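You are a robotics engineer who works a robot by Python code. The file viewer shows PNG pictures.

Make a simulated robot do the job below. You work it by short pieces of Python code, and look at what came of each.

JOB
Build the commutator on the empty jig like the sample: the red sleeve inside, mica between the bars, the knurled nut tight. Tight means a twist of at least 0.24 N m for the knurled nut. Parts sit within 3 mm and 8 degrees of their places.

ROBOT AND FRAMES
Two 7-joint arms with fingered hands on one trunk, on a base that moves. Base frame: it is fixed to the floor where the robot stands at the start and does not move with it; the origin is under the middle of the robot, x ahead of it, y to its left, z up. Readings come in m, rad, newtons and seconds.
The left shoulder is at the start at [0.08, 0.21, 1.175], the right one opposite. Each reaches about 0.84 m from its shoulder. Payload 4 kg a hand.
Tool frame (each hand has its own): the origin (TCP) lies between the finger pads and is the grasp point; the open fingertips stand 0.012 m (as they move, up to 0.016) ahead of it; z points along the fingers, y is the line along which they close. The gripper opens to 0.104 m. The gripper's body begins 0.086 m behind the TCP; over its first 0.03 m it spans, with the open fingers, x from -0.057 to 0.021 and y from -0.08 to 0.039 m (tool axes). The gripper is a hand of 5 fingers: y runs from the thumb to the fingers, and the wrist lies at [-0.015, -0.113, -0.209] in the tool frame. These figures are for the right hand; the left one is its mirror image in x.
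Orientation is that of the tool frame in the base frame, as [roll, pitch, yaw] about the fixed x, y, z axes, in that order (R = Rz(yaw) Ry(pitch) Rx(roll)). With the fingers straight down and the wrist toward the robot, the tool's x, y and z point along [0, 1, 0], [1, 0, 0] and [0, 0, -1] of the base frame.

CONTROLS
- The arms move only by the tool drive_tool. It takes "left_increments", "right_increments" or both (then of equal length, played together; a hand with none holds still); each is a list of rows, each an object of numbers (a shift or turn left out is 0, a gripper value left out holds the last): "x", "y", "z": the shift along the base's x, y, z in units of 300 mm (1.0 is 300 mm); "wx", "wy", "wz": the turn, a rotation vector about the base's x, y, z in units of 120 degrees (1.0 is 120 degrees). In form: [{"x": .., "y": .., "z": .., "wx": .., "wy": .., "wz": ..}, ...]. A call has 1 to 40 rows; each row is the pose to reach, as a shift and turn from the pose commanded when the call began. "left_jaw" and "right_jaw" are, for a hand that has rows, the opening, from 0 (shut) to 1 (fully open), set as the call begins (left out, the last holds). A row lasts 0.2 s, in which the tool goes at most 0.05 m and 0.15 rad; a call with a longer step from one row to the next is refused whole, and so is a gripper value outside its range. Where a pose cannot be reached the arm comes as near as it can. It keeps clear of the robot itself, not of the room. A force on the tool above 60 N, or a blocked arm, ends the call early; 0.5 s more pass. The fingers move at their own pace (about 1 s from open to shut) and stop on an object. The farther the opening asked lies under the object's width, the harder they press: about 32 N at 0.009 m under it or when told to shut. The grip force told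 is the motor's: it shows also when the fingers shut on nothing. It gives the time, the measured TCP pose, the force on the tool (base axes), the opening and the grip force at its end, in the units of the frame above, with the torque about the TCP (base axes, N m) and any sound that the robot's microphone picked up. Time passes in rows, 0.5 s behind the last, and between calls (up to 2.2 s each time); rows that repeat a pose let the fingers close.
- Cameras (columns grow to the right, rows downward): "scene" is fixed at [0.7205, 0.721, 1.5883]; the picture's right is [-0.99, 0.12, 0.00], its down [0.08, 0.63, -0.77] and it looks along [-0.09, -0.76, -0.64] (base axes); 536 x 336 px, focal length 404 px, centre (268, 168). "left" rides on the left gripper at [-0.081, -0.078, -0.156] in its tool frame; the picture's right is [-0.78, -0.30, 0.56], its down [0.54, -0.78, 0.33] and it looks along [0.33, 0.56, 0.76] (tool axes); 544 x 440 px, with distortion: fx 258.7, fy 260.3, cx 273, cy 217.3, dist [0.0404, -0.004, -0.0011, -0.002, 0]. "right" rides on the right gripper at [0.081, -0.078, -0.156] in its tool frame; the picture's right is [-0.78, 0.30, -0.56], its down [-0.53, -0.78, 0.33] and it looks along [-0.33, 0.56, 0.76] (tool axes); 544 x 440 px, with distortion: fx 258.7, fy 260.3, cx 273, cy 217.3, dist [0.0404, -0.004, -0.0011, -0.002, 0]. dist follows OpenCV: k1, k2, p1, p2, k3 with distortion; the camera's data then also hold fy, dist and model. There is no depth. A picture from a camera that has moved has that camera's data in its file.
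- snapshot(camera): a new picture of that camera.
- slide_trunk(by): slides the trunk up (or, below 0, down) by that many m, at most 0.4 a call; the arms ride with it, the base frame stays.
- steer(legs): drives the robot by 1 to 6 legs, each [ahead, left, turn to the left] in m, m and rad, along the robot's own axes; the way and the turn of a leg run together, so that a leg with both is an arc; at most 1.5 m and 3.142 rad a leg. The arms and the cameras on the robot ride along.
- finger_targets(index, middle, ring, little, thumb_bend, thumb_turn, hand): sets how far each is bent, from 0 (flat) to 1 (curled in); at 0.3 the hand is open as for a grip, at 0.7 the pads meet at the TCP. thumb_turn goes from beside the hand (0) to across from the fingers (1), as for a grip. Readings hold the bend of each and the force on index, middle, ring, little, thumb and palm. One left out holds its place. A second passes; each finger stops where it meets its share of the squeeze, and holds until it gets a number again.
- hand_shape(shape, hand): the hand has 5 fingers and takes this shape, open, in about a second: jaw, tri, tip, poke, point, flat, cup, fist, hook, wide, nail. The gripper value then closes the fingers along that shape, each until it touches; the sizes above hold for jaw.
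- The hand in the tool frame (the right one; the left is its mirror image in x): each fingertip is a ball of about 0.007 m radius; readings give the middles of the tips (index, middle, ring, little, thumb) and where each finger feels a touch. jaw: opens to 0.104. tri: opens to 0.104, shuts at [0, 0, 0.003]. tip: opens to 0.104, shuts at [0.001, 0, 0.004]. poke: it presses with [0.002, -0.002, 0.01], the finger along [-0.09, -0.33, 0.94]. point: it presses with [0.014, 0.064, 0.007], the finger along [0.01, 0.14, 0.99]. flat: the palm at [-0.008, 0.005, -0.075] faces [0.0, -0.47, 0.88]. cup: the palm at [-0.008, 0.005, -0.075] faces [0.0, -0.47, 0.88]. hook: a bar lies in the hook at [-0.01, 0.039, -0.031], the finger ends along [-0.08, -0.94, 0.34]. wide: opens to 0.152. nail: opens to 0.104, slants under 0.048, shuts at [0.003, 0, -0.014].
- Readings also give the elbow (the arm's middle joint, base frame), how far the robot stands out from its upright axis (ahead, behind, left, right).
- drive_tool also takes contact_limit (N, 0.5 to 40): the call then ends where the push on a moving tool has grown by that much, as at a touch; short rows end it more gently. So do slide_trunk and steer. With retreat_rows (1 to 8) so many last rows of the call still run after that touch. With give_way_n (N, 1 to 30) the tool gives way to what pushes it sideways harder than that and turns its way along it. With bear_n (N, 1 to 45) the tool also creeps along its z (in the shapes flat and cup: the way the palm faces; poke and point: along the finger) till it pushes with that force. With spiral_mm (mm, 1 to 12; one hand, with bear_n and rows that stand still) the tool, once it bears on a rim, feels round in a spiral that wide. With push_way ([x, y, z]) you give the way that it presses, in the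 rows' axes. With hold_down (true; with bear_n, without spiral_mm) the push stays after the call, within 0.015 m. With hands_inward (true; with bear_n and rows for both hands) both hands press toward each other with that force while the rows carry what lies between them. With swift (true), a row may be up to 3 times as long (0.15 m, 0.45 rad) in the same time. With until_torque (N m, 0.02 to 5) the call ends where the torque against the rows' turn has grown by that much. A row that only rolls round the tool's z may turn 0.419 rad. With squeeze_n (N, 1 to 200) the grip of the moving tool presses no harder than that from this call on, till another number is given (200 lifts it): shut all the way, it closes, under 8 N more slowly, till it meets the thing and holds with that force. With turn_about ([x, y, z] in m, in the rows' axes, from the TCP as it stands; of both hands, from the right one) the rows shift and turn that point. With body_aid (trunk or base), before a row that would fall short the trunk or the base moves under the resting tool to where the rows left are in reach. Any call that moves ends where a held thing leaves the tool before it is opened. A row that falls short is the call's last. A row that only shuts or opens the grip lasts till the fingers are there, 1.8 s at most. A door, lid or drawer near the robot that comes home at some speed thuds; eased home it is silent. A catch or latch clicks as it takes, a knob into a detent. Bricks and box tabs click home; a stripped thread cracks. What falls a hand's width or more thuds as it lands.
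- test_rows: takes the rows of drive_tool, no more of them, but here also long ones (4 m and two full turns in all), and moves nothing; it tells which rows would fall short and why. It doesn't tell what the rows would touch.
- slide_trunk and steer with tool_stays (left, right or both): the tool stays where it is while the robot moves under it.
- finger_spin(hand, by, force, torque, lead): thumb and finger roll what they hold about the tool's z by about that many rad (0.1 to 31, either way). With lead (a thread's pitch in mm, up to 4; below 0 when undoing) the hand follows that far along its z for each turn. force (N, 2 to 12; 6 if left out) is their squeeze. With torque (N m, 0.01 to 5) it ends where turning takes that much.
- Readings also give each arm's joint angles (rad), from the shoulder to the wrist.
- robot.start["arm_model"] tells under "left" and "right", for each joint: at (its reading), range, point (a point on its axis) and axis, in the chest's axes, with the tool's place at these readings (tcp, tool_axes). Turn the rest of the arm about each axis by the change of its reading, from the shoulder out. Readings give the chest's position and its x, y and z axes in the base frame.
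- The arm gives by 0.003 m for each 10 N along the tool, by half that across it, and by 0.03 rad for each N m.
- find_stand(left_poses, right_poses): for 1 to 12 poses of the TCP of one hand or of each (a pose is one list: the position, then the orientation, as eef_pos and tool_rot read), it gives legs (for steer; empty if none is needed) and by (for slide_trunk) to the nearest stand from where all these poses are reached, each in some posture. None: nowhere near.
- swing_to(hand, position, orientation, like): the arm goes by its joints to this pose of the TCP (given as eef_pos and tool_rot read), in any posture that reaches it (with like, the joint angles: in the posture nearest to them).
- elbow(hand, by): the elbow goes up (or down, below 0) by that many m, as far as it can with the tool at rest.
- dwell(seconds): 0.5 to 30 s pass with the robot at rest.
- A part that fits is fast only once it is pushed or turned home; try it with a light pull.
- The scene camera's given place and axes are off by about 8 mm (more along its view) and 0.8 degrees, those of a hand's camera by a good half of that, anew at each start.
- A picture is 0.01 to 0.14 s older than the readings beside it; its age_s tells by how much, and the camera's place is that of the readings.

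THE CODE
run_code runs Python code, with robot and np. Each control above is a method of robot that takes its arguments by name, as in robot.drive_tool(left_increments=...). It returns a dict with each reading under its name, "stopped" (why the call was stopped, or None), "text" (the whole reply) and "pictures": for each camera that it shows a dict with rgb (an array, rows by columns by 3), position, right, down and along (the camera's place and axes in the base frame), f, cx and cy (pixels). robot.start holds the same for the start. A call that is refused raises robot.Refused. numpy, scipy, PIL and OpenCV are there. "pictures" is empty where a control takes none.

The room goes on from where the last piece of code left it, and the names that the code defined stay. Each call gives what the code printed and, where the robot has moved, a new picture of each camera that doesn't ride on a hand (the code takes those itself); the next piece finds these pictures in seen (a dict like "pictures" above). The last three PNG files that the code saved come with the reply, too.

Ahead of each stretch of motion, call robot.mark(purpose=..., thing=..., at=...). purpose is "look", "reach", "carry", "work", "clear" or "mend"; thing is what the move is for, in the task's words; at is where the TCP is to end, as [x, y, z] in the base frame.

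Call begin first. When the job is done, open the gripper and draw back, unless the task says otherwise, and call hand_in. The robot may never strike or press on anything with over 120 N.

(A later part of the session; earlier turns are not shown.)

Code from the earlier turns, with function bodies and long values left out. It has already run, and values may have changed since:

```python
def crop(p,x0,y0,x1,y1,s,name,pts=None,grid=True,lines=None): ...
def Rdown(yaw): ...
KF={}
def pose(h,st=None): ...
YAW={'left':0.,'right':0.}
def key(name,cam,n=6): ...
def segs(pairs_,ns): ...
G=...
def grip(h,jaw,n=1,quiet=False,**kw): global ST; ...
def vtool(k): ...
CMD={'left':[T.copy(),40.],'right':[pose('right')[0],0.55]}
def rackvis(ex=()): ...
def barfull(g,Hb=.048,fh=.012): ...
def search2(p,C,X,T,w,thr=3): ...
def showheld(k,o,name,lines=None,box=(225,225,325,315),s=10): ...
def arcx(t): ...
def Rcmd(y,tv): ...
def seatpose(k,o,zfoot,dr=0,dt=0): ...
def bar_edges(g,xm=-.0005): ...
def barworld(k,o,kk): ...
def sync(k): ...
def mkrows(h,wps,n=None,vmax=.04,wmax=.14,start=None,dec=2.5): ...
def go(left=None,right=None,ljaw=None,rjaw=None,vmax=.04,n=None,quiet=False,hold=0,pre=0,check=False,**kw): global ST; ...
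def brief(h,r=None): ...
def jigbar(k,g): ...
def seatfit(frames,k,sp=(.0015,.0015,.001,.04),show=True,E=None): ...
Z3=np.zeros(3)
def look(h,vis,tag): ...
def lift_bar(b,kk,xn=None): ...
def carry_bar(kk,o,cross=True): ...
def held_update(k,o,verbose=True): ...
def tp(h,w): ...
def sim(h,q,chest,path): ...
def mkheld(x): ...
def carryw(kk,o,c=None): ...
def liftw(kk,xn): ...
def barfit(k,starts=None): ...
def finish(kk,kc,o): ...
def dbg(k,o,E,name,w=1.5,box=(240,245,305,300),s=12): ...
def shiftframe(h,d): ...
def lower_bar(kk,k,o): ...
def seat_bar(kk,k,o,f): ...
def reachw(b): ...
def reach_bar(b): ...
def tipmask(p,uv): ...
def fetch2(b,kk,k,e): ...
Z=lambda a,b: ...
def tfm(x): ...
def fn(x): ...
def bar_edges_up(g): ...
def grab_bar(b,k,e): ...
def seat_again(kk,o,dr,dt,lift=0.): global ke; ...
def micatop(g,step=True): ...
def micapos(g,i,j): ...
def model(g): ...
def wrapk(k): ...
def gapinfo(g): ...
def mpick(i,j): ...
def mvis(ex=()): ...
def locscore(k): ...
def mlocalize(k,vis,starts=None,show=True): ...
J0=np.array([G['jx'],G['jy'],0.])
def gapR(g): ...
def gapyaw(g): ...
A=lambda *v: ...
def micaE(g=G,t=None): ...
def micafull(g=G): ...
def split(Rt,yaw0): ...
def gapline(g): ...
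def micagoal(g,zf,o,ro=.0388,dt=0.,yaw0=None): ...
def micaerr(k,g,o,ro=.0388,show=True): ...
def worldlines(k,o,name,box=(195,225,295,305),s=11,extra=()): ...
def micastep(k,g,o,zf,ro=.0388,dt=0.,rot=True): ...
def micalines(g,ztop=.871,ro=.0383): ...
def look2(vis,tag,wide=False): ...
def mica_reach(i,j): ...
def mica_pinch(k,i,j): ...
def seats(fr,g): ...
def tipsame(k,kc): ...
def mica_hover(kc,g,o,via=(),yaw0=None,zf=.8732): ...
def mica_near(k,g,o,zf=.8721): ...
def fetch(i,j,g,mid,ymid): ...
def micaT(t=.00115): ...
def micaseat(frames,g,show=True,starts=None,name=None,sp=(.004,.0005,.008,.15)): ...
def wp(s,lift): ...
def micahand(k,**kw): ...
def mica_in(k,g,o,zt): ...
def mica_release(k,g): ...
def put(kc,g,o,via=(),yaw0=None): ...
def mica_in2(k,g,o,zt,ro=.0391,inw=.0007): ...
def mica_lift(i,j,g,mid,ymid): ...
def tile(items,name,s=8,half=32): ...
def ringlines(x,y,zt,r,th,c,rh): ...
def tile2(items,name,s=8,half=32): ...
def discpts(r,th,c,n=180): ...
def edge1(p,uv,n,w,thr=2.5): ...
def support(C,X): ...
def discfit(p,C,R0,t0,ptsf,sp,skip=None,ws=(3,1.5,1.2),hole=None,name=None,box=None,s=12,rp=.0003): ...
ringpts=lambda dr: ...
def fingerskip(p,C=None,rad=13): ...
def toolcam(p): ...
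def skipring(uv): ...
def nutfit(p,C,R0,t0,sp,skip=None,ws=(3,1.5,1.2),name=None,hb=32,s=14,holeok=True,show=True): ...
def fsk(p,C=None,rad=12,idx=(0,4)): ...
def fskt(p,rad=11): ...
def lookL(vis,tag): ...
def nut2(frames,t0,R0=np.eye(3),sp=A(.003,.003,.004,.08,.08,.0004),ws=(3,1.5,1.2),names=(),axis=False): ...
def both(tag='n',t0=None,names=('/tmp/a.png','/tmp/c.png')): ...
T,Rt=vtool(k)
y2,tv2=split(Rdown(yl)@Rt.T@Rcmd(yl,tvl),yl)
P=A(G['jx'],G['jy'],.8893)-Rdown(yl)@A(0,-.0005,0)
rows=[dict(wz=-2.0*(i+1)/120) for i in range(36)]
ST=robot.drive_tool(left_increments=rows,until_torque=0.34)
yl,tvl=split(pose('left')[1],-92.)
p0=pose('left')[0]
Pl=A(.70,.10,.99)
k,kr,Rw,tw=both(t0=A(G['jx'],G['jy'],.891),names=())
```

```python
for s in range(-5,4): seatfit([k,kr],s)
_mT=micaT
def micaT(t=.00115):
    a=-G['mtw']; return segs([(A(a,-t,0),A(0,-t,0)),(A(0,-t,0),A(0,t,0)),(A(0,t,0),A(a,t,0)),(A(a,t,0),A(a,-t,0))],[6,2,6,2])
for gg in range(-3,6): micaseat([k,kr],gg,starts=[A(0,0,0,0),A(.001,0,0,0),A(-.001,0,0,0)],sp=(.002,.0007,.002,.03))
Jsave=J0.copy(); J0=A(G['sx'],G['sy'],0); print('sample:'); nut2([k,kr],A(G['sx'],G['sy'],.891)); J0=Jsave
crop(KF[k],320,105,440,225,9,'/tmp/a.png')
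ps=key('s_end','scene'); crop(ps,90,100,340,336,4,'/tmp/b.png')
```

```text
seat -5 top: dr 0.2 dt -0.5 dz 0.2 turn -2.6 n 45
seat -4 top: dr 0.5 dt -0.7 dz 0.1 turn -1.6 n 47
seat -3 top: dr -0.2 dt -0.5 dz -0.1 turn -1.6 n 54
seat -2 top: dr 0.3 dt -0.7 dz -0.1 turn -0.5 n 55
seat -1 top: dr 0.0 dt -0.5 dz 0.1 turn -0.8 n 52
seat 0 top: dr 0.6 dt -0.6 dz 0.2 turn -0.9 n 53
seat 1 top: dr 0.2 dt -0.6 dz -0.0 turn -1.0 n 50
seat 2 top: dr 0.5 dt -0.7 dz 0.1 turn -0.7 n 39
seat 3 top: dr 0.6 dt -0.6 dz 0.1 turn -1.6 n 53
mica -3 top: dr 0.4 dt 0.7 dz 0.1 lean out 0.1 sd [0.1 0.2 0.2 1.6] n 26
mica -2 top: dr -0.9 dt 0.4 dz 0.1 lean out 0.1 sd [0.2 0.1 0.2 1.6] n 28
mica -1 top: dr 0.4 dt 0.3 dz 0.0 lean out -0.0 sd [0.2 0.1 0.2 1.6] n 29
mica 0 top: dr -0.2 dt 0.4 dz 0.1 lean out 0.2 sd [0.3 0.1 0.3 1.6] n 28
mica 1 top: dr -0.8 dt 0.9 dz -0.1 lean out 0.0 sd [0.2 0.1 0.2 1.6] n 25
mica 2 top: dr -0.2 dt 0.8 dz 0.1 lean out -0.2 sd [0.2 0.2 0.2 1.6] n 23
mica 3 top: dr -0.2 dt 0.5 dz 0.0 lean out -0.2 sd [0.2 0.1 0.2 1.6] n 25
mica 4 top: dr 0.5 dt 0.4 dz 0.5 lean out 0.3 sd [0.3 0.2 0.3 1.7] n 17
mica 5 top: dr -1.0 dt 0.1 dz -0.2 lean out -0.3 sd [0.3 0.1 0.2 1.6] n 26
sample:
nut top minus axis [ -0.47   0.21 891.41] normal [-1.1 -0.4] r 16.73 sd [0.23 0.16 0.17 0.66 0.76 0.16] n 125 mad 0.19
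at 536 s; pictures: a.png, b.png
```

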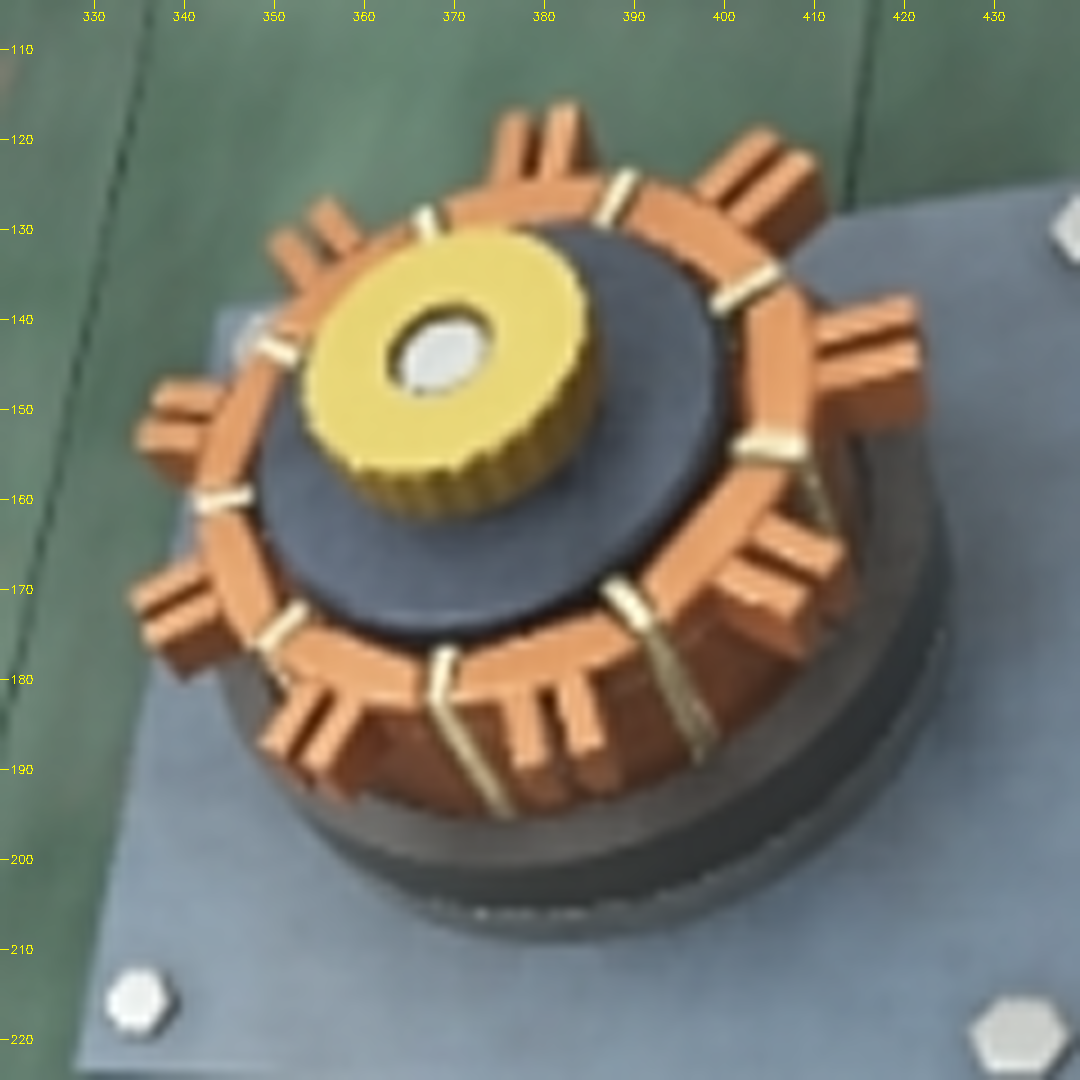

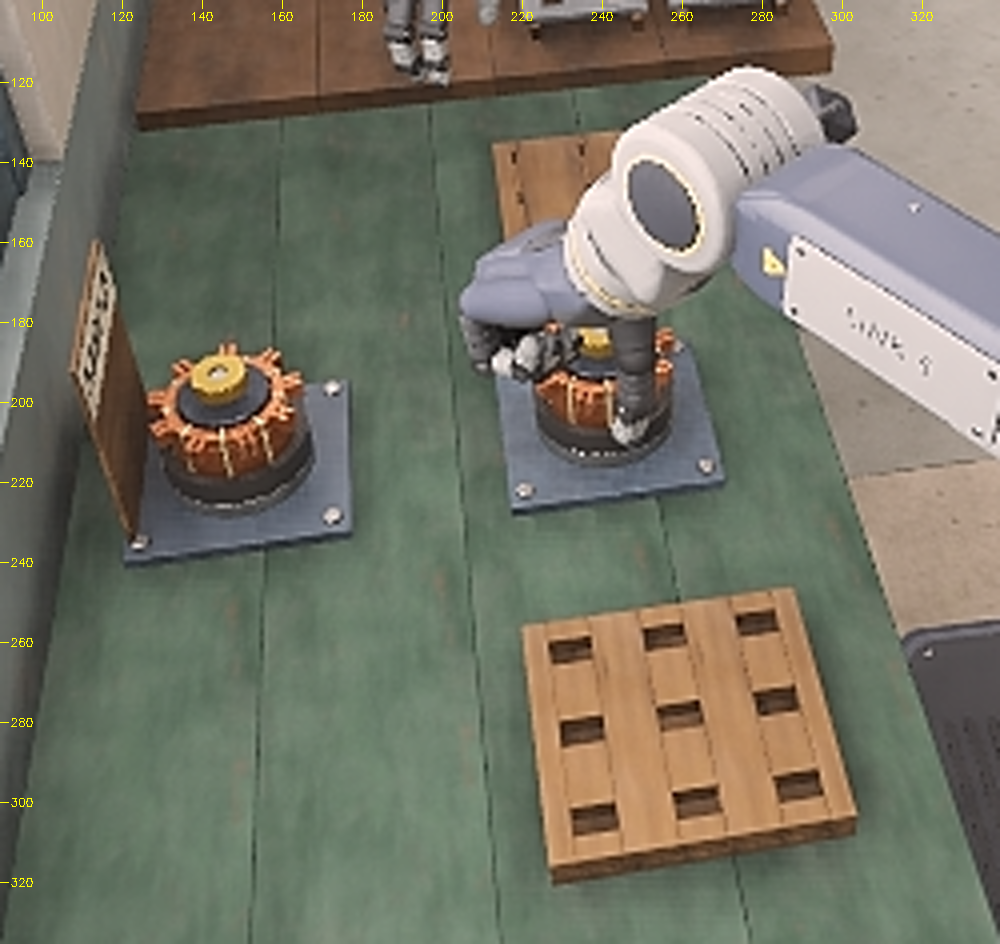

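Request:
hand_in()

```text
Handed in.
```

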